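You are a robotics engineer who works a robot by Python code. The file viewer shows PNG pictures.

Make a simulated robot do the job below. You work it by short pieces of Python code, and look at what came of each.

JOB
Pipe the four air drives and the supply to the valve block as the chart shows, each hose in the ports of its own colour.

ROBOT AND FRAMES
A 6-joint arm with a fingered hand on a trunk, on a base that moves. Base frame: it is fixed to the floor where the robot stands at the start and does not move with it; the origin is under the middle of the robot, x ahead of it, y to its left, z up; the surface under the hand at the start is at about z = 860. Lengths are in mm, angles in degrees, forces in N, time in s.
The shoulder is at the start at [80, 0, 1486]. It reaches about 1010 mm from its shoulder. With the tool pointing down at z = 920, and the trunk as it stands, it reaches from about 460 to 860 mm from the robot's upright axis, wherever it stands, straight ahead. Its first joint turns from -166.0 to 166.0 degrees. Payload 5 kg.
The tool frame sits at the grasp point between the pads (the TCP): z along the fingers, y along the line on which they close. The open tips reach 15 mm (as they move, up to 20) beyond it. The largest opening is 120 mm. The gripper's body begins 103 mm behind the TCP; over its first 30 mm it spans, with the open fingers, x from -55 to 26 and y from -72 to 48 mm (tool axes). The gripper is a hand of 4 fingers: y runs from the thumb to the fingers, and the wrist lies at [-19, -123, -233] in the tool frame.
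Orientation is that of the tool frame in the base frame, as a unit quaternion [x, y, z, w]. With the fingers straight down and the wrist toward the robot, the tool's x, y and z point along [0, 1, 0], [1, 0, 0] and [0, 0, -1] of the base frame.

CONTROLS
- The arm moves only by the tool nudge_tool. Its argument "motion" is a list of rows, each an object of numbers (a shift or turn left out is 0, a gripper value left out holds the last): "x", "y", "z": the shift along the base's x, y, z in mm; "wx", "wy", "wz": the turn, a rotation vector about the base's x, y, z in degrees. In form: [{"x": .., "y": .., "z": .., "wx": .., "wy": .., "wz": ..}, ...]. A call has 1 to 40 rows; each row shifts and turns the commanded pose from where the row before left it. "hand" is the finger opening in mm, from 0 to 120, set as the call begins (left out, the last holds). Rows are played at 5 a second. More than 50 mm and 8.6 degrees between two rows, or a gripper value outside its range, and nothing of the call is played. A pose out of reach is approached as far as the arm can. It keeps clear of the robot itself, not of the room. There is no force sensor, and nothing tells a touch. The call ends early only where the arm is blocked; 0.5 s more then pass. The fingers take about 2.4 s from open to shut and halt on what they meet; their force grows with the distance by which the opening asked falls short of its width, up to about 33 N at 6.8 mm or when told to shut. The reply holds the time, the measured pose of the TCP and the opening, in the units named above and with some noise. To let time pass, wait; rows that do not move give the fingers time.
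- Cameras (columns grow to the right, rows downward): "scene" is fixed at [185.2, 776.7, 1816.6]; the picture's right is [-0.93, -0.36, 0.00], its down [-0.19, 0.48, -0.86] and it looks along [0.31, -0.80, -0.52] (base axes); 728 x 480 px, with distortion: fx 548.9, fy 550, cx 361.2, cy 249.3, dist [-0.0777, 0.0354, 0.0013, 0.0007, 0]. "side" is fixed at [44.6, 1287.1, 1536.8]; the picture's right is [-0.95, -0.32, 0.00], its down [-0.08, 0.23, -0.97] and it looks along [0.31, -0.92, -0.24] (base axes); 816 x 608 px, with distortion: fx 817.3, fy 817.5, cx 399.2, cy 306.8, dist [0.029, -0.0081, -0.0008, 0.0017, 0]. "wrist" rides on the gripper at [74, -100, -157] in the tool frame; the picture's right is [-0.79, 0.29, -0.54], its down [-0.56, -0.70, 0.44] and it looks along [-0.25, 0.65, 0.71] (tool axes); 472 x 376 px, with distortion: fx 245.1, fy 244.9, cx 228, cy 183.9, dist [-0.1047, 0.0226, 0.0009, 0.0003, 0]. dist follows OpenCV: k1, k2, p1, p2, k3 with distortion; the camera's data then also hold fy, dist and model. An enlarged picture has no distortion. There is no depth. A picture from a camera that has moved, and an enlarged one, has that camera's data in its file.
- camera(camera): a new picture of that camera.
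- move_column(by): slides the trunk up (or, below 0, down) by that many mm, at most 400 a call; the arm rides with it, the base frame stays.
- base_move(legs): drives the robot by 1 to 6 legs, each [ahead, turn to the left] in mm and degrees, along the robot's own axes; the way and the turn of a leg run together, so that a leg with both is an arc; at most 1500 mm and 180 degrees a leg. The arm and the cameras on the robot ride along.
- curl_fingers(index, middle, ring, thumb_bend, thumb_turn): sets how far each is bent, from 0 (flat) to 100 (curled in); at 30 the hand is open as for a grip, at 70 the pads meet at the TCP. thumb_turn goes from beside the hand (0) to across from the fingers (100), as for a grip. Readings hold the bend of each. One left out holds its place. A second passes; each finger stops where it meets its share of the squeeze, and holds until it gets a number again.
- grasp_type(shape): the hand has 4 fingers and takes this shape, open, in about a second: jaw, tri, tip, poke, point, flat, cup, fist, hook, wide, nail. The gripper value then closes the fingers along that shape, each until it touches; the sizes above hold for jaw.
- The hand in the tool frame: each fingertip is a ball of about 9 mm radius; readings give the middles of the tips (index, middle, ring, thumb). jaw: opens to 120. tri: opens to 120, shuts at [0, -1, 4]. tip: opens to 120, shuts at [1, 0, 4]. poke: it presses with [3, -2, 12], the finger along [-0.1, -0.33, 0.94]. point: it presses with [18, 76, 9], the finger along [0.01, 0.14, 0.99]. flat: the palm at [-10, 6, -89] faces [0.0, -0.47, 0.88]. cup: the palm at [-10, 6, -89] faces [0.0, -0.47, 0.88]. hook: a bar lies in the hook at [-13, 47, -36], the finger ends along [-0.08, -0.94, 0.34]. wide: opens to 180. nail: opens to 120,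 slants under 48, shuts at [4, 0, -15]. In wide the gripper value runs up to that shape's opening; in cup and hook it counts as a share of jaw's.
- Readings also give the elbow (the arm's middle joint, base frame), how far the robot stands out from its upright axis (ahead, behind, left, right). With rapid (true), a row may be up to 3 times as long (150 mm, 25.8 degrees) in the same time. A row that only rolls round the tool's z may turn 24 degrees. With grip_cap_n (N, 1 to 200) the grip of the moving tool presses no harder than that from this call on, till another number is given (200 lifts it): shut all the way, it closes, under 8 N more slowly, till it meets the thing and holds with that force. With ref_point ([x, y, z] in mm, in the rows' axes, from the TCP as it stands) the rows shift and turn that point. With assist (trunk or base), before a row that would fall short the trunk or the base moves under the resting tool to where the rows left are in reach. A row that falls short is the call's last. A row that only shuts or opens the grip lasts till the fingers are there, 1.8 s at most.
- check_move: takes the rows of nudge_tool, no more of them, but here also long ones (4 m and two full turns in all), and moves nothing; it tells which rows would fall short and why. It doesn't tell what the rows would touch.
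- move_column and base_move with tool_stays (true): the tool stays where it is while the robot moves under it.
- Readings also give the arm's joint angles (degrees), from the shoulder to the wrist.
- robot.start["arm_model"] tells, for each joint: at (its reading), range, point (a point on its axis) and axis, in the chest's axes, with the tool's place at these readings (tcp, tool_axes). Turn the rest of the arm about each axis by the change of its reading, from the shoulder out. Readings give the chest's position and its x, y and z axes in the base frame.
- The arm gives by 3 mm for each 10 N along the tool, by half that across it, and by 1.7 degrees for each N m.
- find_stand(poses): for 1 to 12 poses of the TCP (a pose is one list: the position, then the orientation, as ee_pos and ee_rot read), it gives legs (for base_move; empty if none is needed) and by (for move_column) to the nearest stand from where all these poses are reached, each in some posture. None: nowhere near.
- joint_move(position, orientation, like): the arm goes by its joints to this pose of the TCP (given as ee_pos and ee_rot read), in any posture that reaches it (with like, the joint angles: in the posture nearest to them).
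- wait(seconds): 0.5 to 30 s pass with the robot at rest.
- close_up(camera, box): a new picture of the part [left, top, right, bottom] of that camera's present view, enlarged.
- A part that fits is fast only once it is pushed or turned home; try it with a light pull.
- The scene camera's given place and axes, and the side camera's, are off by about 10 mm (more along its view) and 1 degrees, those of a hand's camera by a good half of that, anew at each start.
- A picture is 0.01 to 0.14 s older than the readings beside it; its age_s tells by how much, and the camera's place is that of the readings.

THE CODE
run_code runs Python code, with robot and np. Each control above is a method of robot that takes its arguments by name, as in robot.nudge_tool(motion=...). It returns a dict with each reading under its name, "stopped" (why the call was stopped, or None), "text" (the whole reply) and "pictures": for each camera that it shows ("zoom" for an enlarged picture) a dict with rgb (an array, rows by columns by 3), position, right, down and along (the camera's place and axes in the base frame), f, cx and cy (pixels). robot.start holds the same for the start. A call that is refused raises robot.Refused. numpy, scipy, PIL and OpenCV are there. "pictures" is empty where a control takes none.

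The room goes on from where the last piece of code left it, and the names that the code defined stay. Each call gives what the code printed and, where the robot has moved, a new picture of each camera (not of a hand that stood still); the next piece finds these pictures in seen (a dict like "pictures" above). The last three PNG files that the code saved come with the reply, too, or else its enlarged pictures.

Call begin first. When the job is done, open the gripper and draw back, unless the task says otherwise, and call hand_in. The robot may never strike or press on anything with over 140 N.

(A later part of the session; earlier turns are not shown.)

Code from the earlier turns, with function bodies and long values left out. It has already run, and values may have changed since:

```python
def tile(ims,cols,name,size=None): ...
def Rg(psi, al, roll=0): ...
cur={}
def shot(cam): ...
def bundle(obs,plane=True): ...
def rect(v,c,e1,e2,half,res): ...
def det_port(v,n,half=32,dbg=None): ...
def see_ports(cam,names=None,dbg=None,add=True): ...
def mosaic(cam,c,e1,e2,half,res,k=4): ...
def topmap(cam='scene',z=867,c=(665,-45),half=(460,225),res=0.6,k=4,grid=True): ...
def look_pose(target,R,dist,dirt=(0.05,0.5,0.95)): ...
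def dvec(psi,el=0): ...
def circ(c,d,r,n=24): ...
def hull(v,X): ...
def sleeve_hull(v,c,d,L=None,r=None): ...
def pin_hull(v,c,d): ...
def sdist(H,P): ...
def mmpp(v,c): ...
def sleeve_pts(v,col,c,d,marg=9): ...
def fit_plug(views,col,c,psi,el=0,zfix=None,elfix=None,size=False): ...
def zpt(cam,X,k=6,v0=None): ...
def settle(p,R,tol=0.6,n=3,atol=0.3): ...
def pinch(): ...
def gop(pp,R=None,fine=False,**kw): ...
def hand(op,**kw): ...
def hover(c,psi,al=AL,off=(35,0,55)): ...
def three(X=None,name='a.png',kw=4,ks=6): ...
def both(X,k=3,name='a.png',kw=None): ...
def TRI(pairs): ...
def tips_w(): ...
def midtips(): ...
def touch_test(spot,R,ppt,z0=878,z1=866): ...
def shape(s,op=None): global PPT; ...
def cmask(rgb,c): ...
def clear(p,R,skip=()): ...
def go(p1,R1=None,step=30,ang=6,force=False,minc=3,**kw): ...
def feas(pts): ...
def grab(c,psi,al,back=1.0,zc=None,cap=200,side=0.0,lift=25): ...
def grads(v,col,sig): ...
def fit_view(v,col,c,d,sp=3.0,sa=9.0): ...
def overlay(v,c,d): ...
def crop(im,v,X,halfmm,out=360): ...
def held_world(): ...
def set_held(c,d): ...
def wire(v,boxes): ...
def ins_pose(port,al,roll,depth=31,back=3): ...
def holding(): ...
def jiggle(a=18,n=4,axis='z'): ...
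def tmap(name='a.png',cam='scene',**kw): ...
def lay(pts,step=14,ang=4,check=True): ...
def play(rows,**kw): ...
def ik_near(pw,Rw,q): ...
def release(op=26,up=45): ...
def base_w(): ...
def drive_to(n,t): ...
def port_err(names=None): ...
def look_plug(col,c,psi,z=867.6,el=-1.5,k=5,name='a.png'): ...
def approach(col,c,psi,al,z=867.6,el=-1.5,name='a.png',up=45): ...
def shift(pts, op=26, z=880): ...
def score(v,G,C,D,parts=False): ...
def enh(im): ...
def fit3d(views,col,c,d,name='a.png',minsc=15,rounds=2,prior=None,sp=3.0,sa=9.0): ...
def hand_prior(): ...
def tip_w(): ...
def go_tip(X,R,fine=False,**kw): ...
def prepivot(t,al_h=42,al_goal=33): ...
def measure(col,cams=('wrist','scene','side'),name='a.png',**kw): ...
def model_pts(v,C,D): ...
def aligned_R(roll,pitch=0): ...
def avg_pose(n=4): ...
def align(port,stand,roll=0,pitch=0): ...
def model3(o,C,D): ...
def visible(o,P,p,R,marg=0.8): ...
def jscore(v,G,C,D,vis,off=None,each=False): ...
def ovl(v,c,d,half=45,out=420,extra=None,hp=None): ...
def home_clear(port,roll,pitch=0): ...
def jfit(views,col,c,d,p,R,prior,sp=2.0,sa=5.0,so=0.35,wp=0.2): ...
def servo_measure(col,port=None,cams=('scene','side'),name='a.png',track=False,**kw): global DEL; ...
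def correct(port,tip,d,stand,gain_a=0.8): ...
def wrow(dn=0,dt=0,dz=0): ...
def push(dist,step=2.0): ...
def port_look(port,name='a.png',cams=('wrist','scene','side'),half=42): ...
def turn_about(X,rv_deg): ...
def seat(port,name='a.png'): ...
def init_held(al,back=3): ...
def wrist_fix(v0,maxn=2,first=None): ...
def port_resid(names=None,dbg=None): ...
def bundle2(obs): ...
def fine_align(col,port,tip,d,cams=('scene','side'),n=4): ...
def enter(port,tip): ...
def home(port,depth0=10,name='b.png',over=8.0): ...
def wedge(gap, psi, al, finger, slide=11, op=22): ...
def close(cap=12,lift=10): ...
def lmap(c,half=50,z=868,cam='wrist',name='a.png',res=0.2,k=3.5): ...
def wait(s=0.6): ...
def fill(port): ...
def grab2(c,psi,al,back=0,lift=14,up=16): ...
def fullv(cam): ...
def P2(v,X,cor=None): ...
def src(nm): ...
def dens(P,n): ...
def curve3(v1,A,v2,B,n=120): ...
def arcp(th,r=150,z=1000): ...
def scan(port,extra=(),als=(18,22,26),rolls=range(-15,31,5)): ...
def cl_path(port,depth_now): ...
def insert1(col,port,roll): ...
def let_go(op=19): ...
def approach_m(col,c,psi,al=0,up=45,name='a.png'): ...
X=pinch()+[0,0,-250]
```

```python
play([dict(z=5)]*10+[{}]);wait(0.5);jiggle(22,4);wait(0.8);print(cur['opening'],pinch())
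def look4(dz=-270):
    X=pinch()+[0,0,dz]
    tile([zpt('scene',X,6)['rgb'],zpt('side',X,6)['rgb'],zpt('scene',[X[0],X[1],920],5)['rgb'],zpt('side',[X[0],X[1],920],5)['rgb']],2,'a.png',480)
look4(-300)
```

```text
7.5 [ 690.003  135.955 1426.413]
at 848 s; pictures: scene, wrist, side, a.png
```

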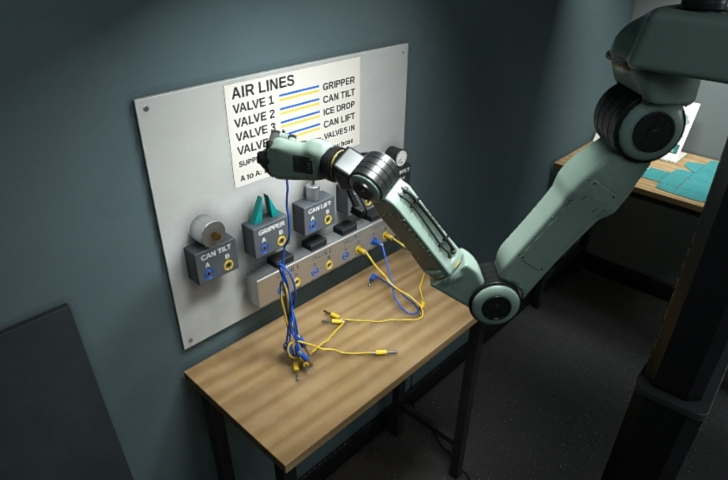

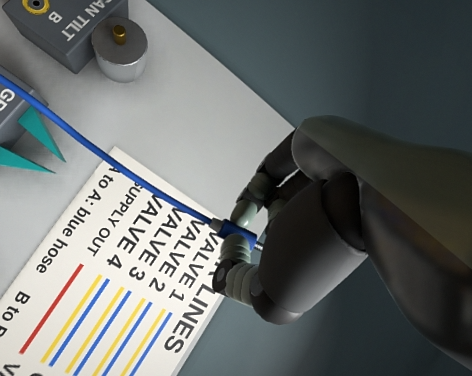

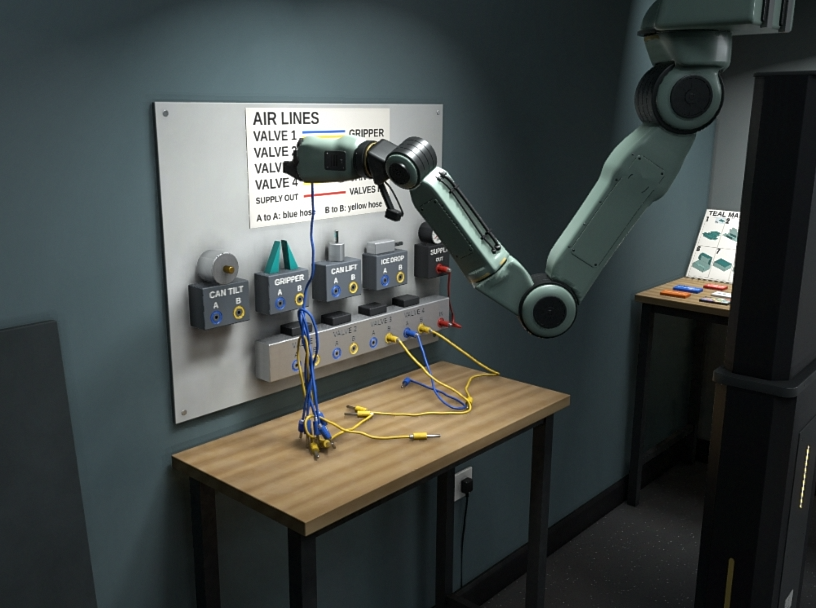

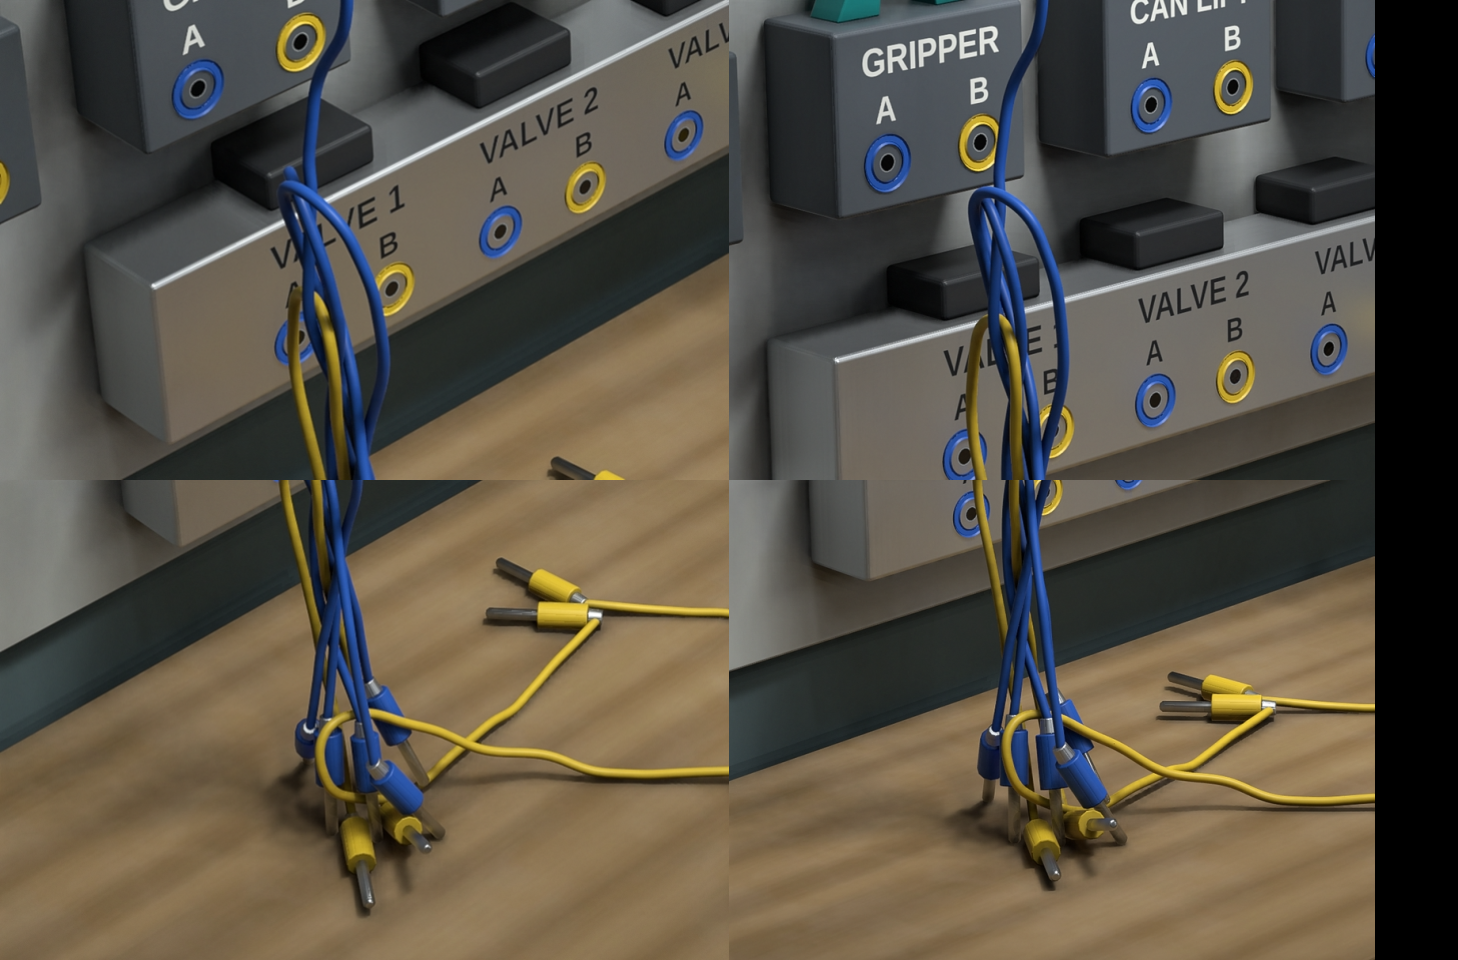

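```python
feas([([680,125,1500],Rg(150,-98)),([670,120,1600],Rg(150,-100)),([660,110,1720],Rg(150,-100))])
for z in (1465,1505):
    lay([([685,130,z],Rg(150,-97))],step=6);jiggle(18,3)
wait(0.8);print(cur['opening'],pinch())
look4(-380)
```

```text
[ 680  125 1500] margin 24 jump 3 [-41.  29.   0. 123. -41. -61. -76.] (162.6, 'iPIP', 'panel')
[ 670  120 1600] margin 22 jump 3 [-41.  40.   0. 125. -38. -70. -87.] (171.4, 'iPIP', 'panel')
[ 660  110 1720] margin 22 jump 4 [-41.  57.   0. 123. -36. -82. -96.] (188.7, 'iPIP', 'panel')
7.5 [ 682.122  131.058 1502.237]
at 856 s; pictures: scene, wrist, side, a.png
```

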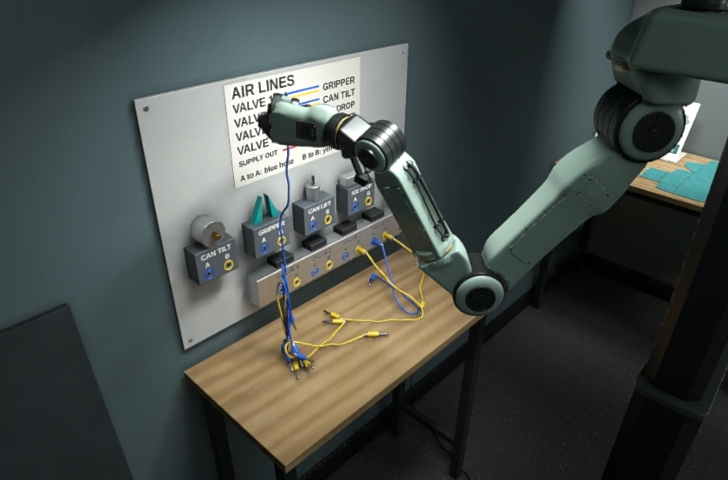

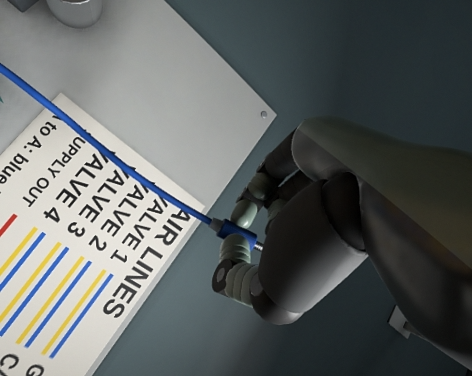

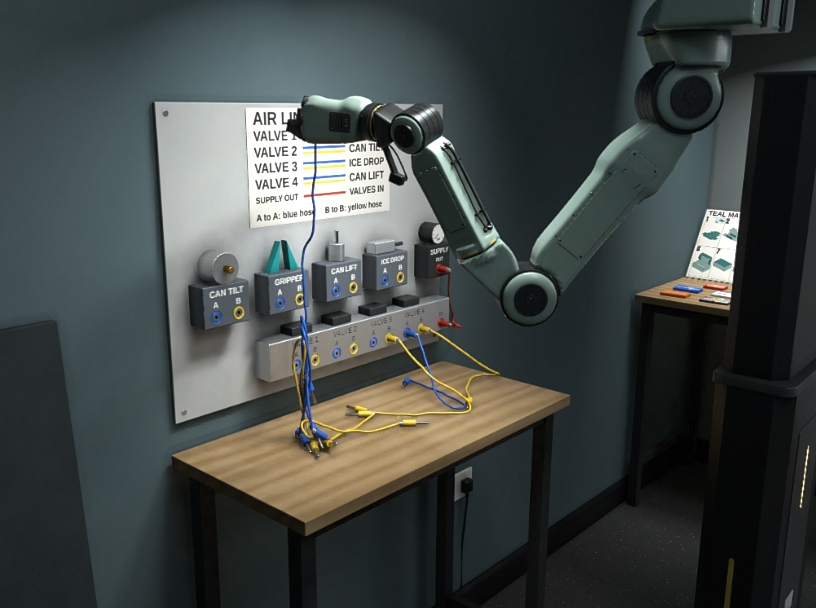

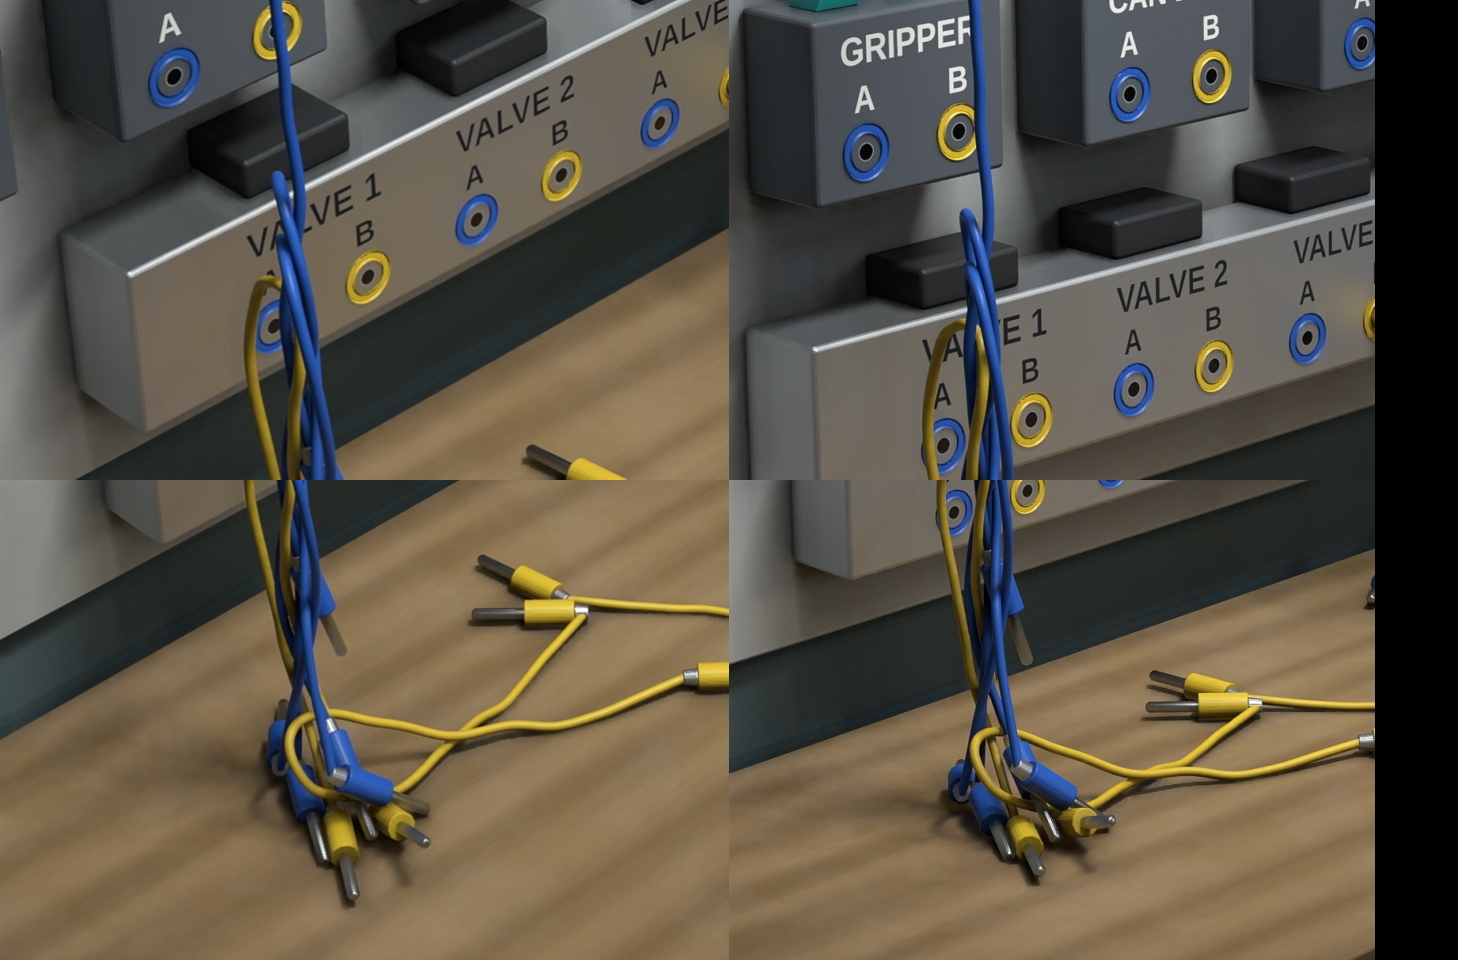

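```python
W_=[([680,180,1520],Rg(150,-97)),([675,230,1535],Rg(150,-97)),([672,270,1545],Rg(150,-97))]
feas(W_)
for w in W_:
    lay([w],step=6);jiggle(15,2)
wait(0.8);print(cur['opening'],pinch())
a=both([680,200,1000],3)
```

```text
[ 680  180 1520] margin 28 jump 3 [-46.  35.   0. 116. -47. -63. -73.] (168.1, 'iPIP', 'panel')
[ 675  230 1535] margin 34 jump 4 [-50.  39.   0. 109. -52. -63. -70.] (171.5, 'iPIP', 'panel')
[ 672  270 1545] margin 41 jump 3 [-53.  43.   0. 103. -56. -63. -66.] (175.5, 'iPIP', 'panel')
7.4 [ 672.774  267.662 1543.802]
at 868 s; pictures: scene, wrist, side, a.png
```

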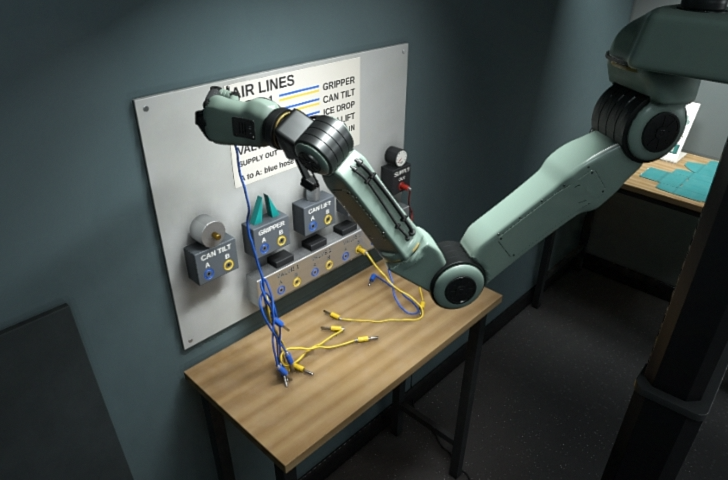

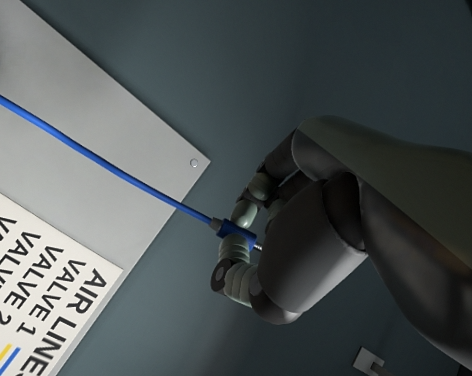

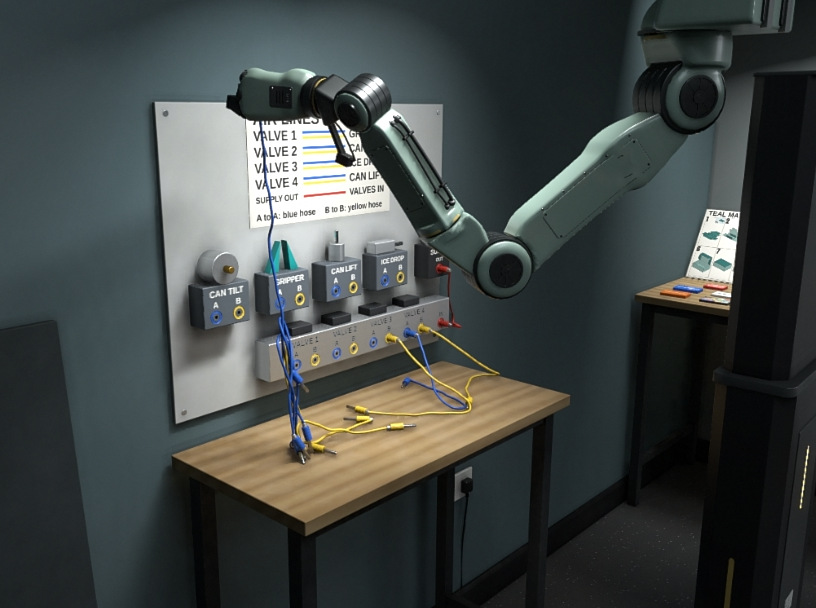

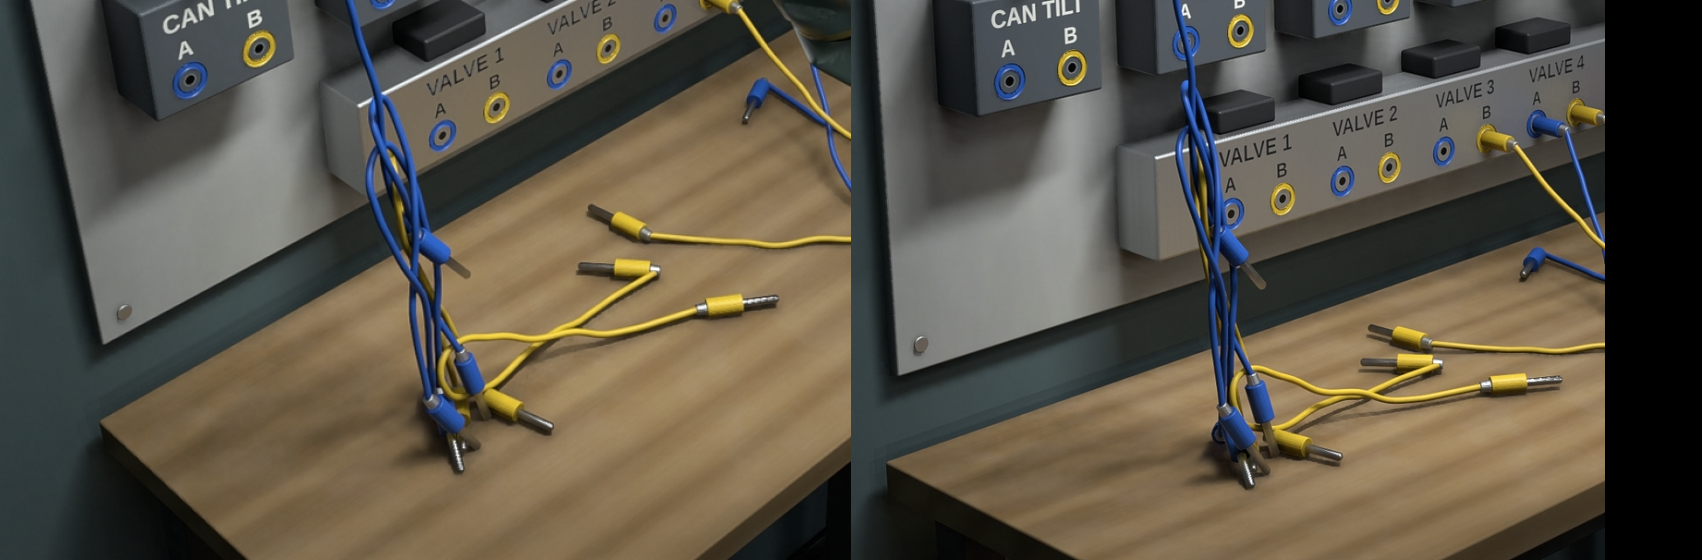

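```python
for z in (1575,1605):
    lay([([675,255,z],Rg(150,-98))],step=5);jiggle(18,3)
wait(0.8);print(cur['opening'],pinch())
a=both([680,200,1020],3)
```

```text
7.4 [ 675.814  253.378 1604.654]
at 877 s; pictures: scene, wrist, side, a.png
```

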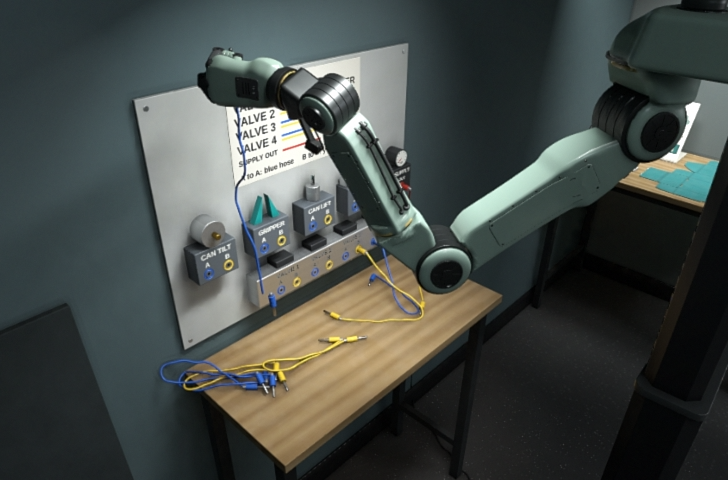

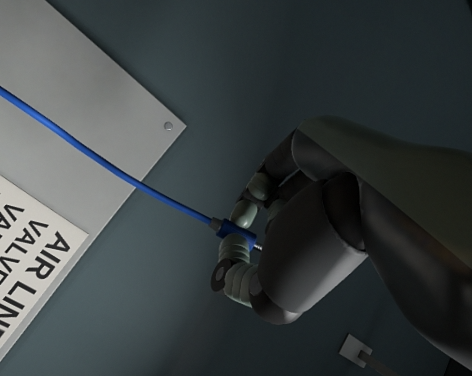

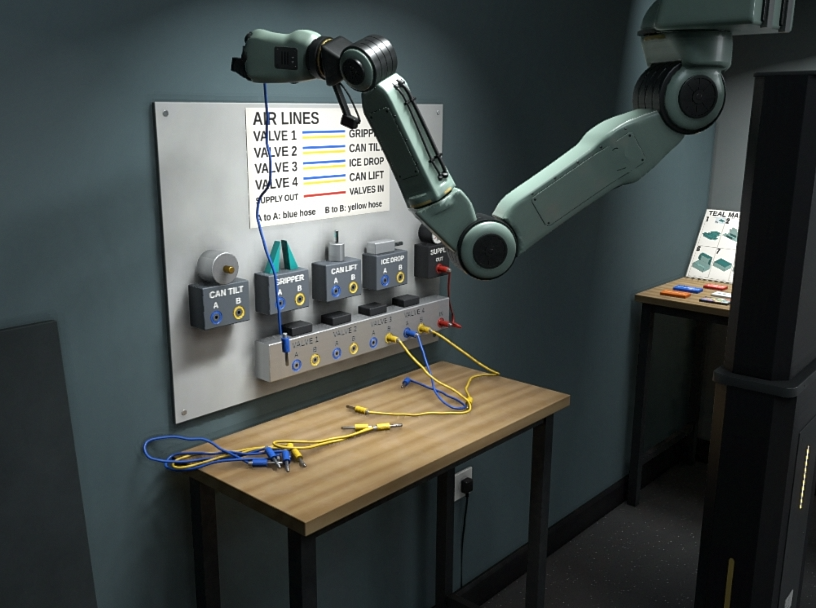

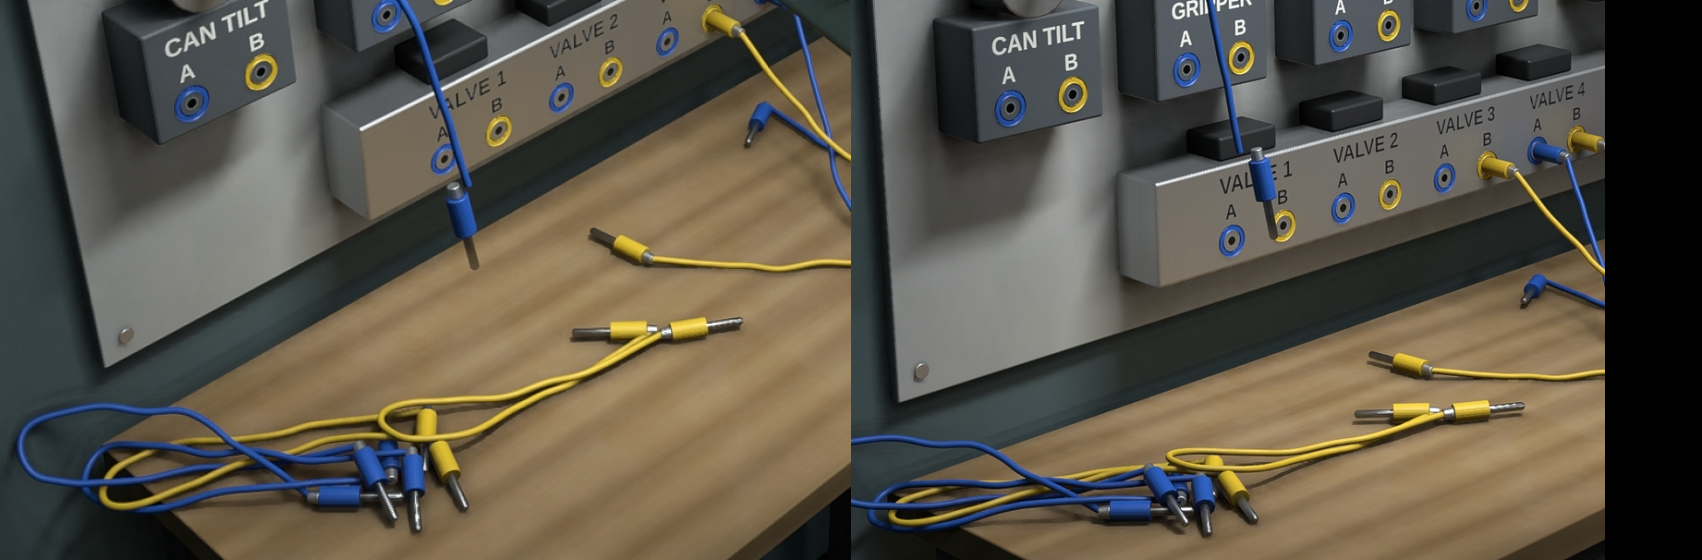

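```python
W1=[([640,170,1500],Rg(175,-95)),([615,115,1445],Rg(195,-95))]
W2=[([615,115,1418],Rg(195,-95)),([590,105,1395],Rg(195,-92)),([560,85,1340],Rg(190,-85)),([535,40,1220],Rg(175,-60)),([535,-20,1080],Rg(160,-30)),([550,-70,960],Rg(150,-8)),([560,-80,890],Rg(148,0))]
feas(W1+W2)
```

```text
[ 640  170 1500] margin 14 jump 10 [-36.  26.   0. 133.  -6. -65. -91.] (186.9, 'iPIP', 'panel')
[ 615  115 1445] margin 9 jump 12 [ -16.   15.    0.  137.   39.  -63. -110.] (246.0, 'rPIP', 'panel')
[ 615  115 1418] margin 11 jump 4 [ -16.   11.    0.  136.   41.  -59. -114.] (257.7, 'tMCP', 'panel')
[ 590  105 1395] margin 8 jump 2 [ -15.    6.    0.  139.   40.  -61. -113.] (270.3, 'tMCP', 'panel')
[ 560   85 1340] margin 4 jump 3 [ -17.   -2.    0.  143.   32.  -60. -107.] (284.1, 'tMCP', 'griptop')
[ 535   40 1220] margin 3 jump 6 [-20.  -9.   0. 142.  13. -68. -81.] (278.9, 'rPIP', 'grip')
[ 535  -20 1080] margin 6 jump 3 [ -9.  -8.   0. 128.  19. -77. -66.] (237.5, 'rPIP', 'lift')
[550 -70 960] margin 11 jump 6 [  4.  -2.   0. 104.  29. -78. -64.] (123.5, 'rPIP', 'table')
[560 -80 890] margin 17 jump 6 [  7.   3.   0.  87.  34. -74. -68.] (48.2, 'rPIP', 'table')
at 877 s; pictures: none, as the robot has not moved
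```

```python
lay(W1,step=7,ang=3);wait(4.0)
a=both([615,115,1000],3,name='b.png')
lay(W2[:-1],step=9,ang=3);wait(0.5);print(cur['opening'])
a=both([560,20,900],3)
```

```text
7.6
at 906 s; pictures: scene, wrist, side, b.png, a.png
```

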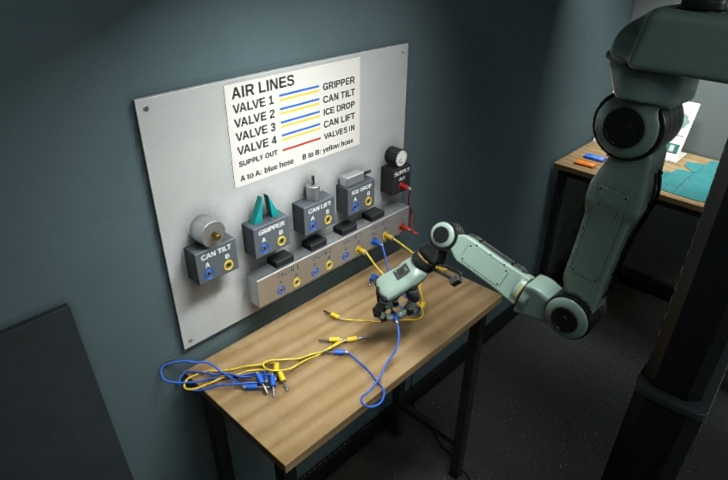

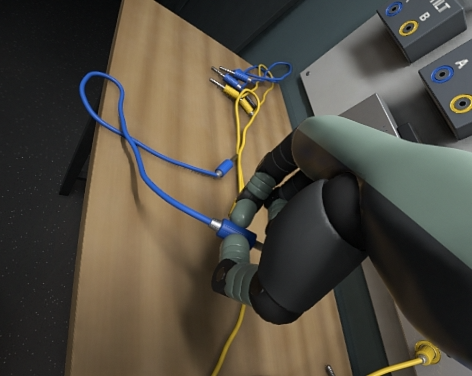

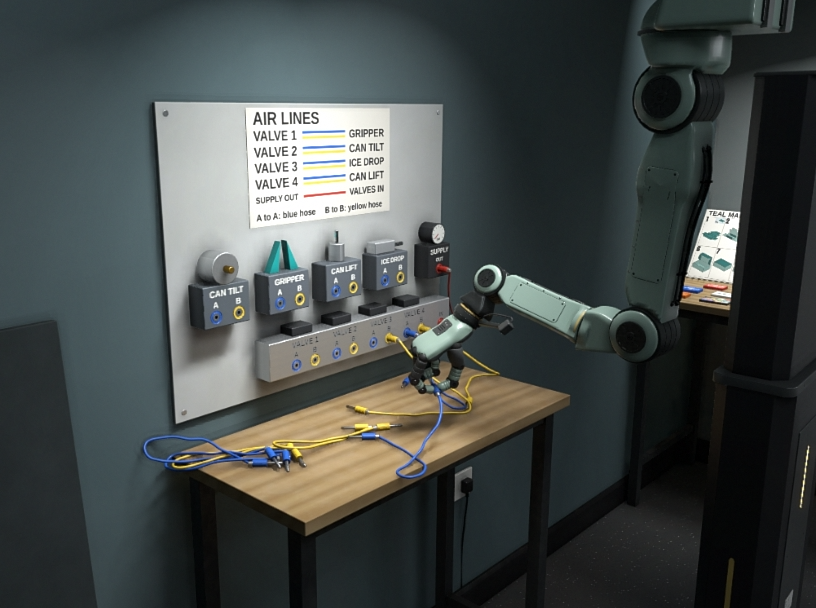

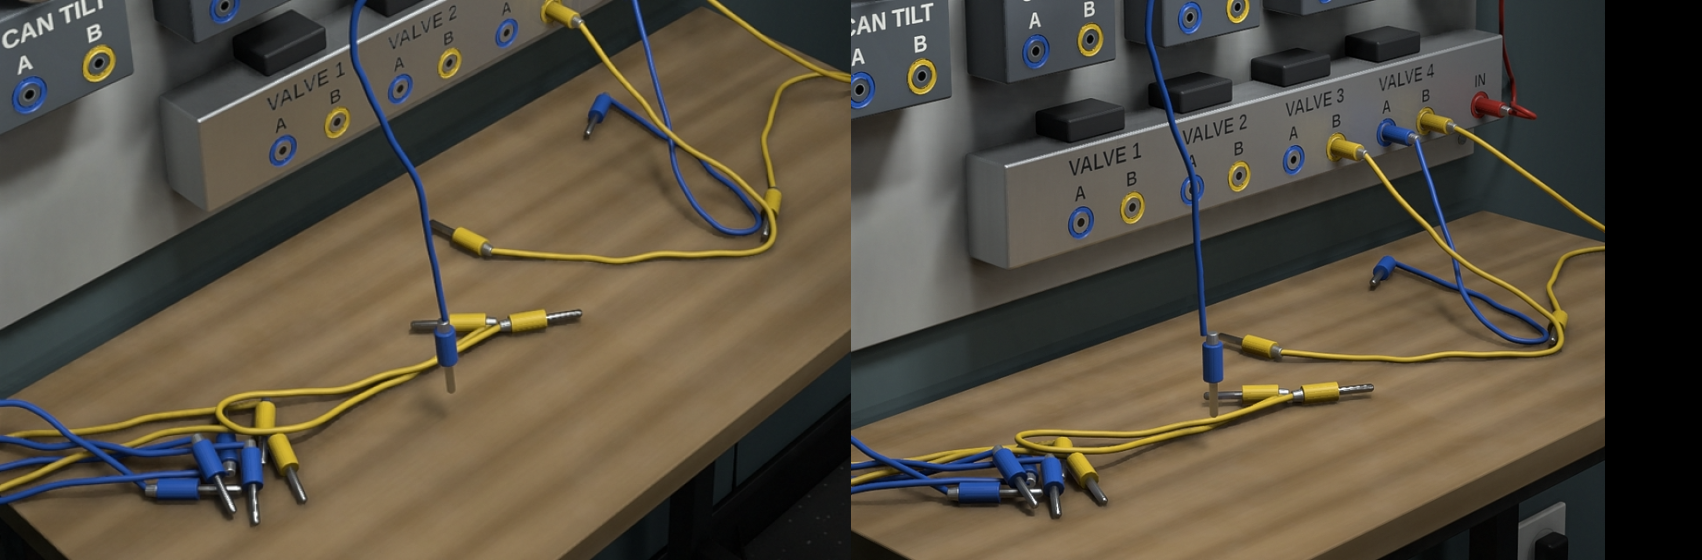

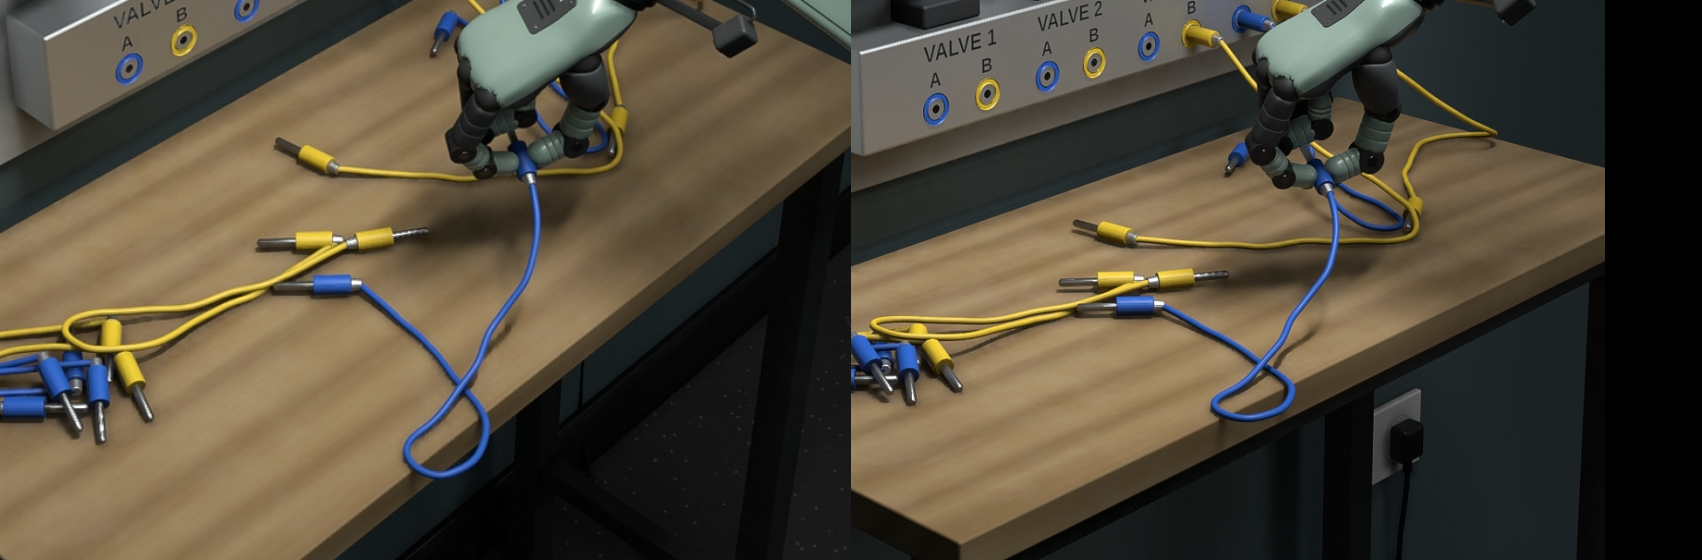

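```python
lay([([548,-88,885],Rg(150,-3))],step=8);gop([548,-88,872.5],step=4);wait(0.3)
hand(26,grip_cap_n=200);play([dict(z=12)]*5+[{}])
lay([([570,-130,990],Rg(90,10)),([590,-180,1030],Rg(50,15))],step=20,ang=6);wait(0.5)
tmap(c=(650,60),half=(370,240),res=0.55)
```

```text
opening 26.9 [4.0, 22.7, -15.3] [3.1, -23.9, -16.3]
at 919 s; pictures: scene, wrist, side, a.png
```

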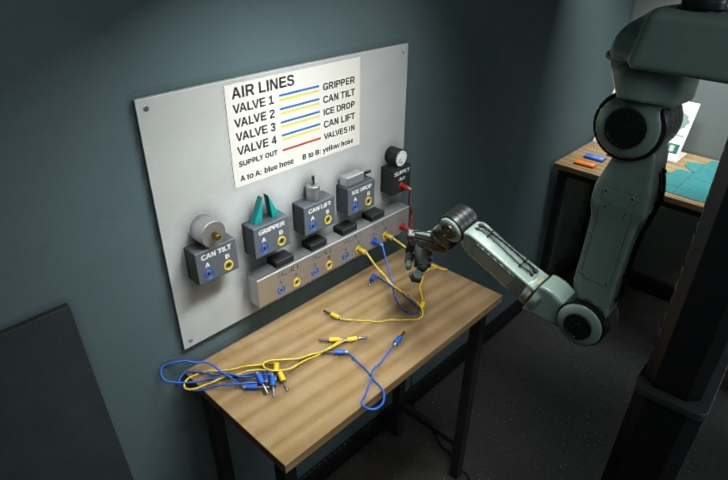

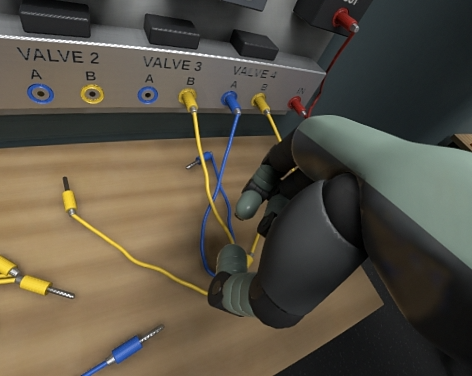

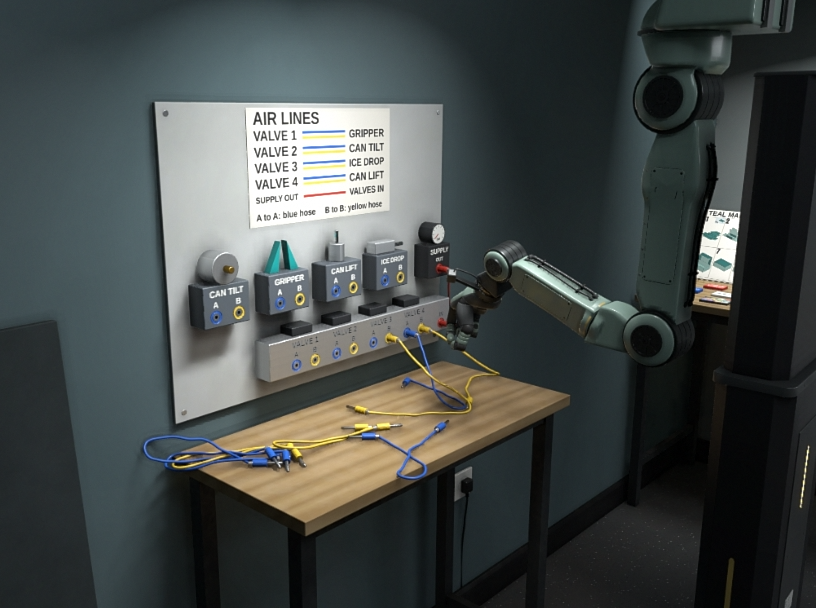

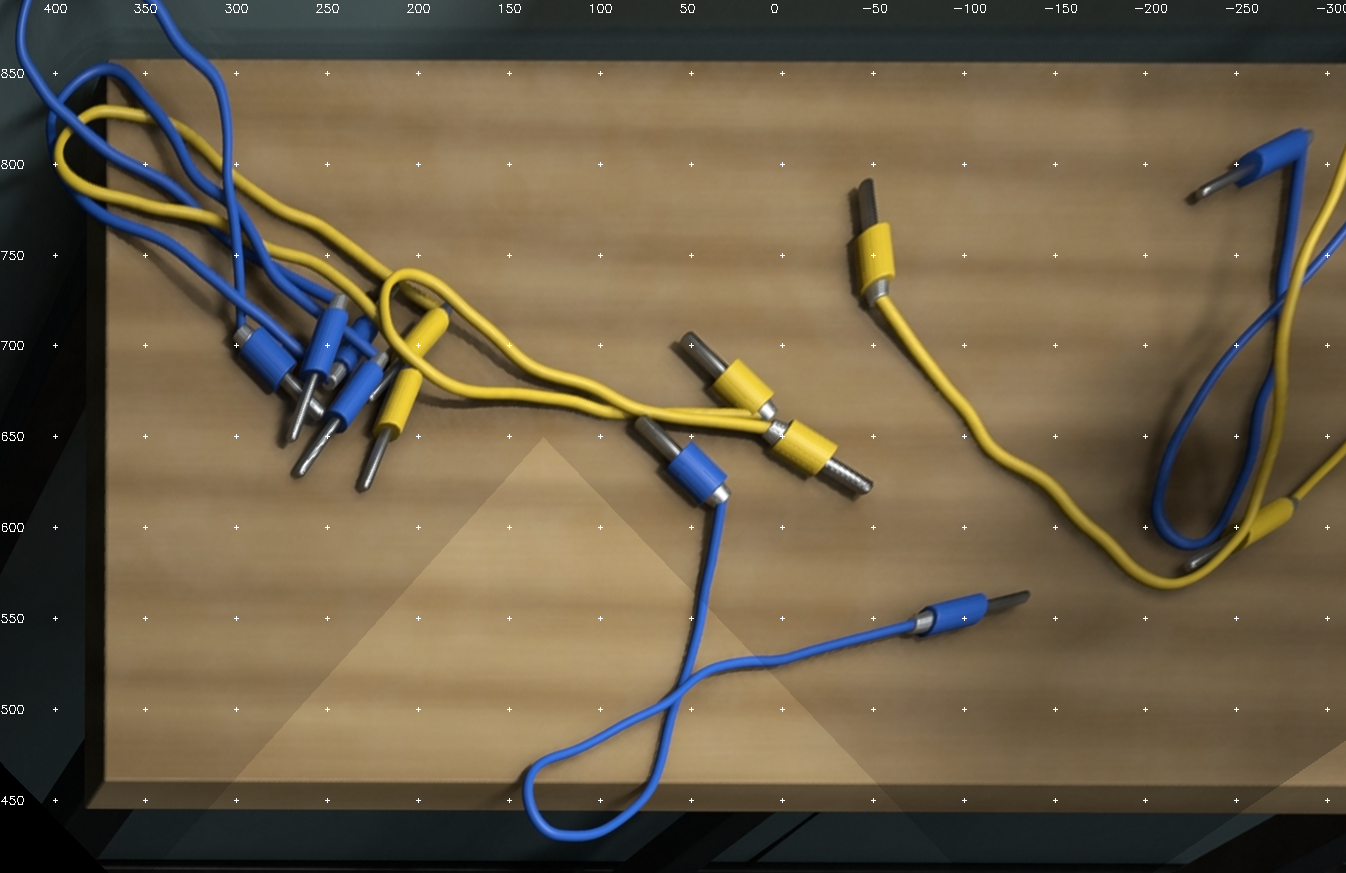

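```python
for al in (10,20):
    print(al);feas([([580,-120,980],Rg(0,al)),([555,-80,930],Rg(-50,al)),([545,-65,913],Rg(-75,al)),([553,-96,870],Rg(-75,al))])
```

```text
10
[ 580 -120  980] margin 9 jump 8 [ -20.    8.    0.   95.  -39. -106.  106.] (130.8, 'rPIP', 'table')
[555 -80 930] margin -5 jump 6 [ -21.   23.    0.   64.  -21. -120.  161.] (80.8, 'rPIP', 'table')
[545 -65 913] margin -15 jump 5 [ -17.   29.    0.   51.   -6. -119.  187.] (63.8, 'rPIP', 'table')
[553 -96 870] margin -14 jump 8 [ -14.   33.    0.   38.   -8. -108.  185.] (20.8, 'rPIP', 'table')
20
[ 580 -120  980] margin 12 jump 9 [-22.   3.   0.  98. -42. -99. 114.] (122.8, 'rPIP', 'table')
[555 -80 930] margin -3 jump 6 [ -24.   22.    0.   64.  -27. -118.  167.] (72.8, 'rPIP', 'table')
[545 -65 913] margin -21 jump 5 [ -21.   31.    0.   46.  -12. -117.  193.] (55.8, 'rPIP', 'table')
[553 -96 870] margin -21 jump 10 [ -18.   36.    0.   29.  -13. -104.  193.] (12.8, 'rPIP', 'table')
at 919 s; pictures: none, as the robot has not moved
```

```python
lay([([585,-140,1100],Rg(60,22))],step=20)
drive_to(45,120)
for al in (18,):
    print(al);feas([([600,0,1020],Rg(0,al)),([560,-60,940],Rg(-50,al)),([545,-65,913],Rg(-75,al)),([553,-96,870],Rg(-75,al)),([640,-130,950],Rg(-20,al)),([740,-161,995],Rg(0,al)),([795,-161,995],Rg(0,32,-3))])
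o=port_err()
```

```text
base [ 53.7 116.3  -1.5] ['stands out: [607.0, 296.0, 338.0, 338.0]']
18
[ 600    0 1020] margin 12 jump 6 [ -3.   1.   0. 108. -37. -92.  90.] (164.5, 'rPIP', 'table')
[560 -60 940] margin 7 jump 5 [   2.   12.    0.   81.  -39. -108.  135.] (84.5, 'rPIP', 'table')
[545 -65 913] margin 2 jump 5 [   6.   20.    0.   65.  -30. -113.  159.] (57.5, 'rPIP', 'table')
[553 -96 870] margin 7 jump 8 [   9.   25.    0.   49.  -30. -103.  162.] (14.5, 'rPIP', 'table')
[ 640 -130  950] margin 13 jump 6 [ 11.  14.   0.  80. -39. -84. 105.] (22.5, 'rPIP', 'table')
[ 740 -161  995] margin 34 jump 6 [ 15.  24.   0.  73. -32. -71.  83.] (33.3, 'cam-1-1-1', 'lift')
[ 795 -161  995] margin 42 jump 6 [ 14.  25.   0.  65. -38. -55.  97.] (18.8, 'cam-1-11', 'lift')
tiltA [0.  0.5 1.2]; tiltB [0.  0.5 1. ]; gripA [0.  0.6 0.7]; gripB [0.  0.7 0.6]; liftA [0.  1.  0.3]; liftB [0.  1.2 0.3]; iceA [0.  1.9 0.2]; iceB [ 0.  2. -0.]; V1A [0.  1.1 1.4]; V1B [0.  1.4 1.3]; V2A [0.  2.  1.3];
at 933 s; pictures: scene, wrist, side, 2117_zoom.png, 2118_zoom.png, 2119_zoom.png
```

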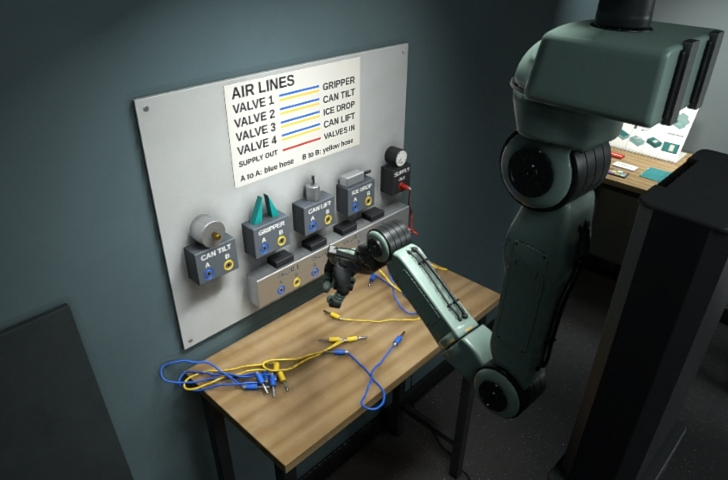

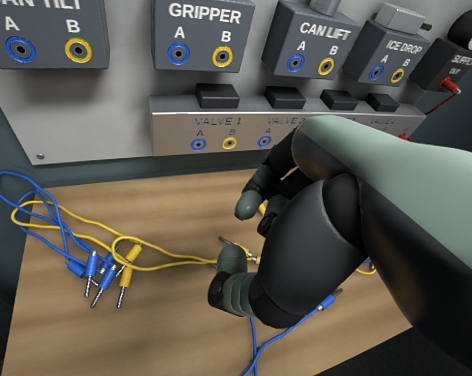

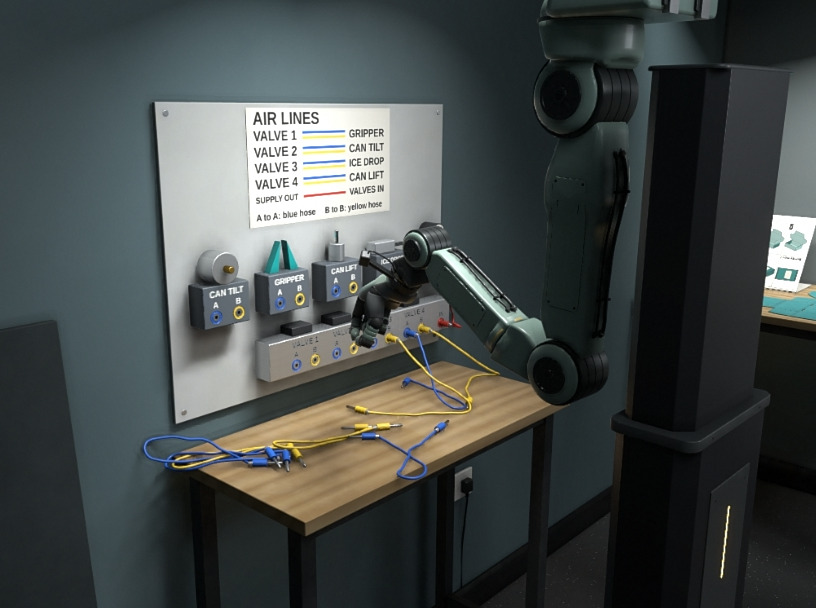

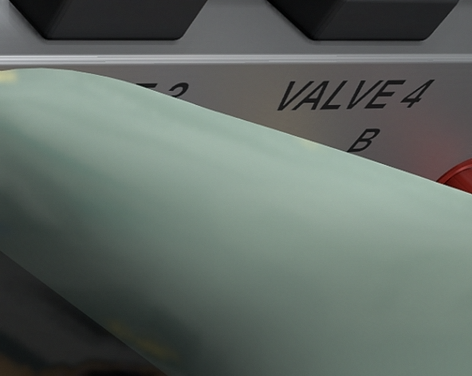

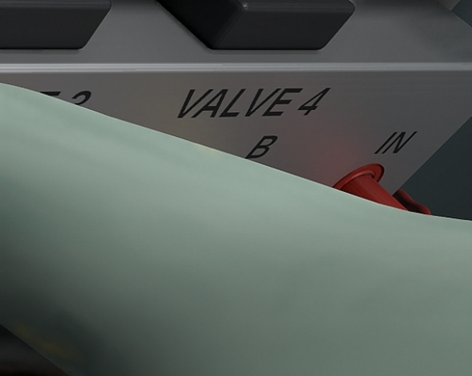

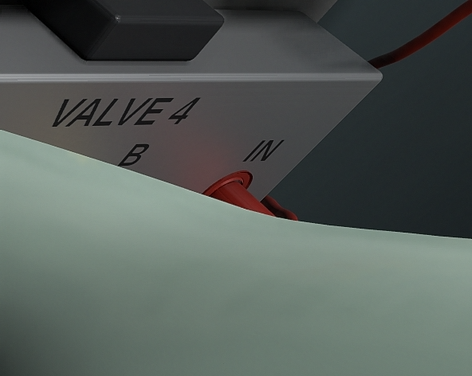

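```python
print([ (k,v) for k,v in cur.items() if 'elbow' in k])
lay([([600,0,1020],Rg(0,18)),([560,-60,940],Rg(-50,18))],step=25,ang=6)
c,psi=approach('b',[553,-96],-75,18,up=40)
```

```text
[('elbow', [172.2, 49.0, 1143.6])]
plug [551.  -92.4 867.6 -76.6  -1.5] err 0.27
at 940 s; pictures: scene, wrist, side, a.png
```

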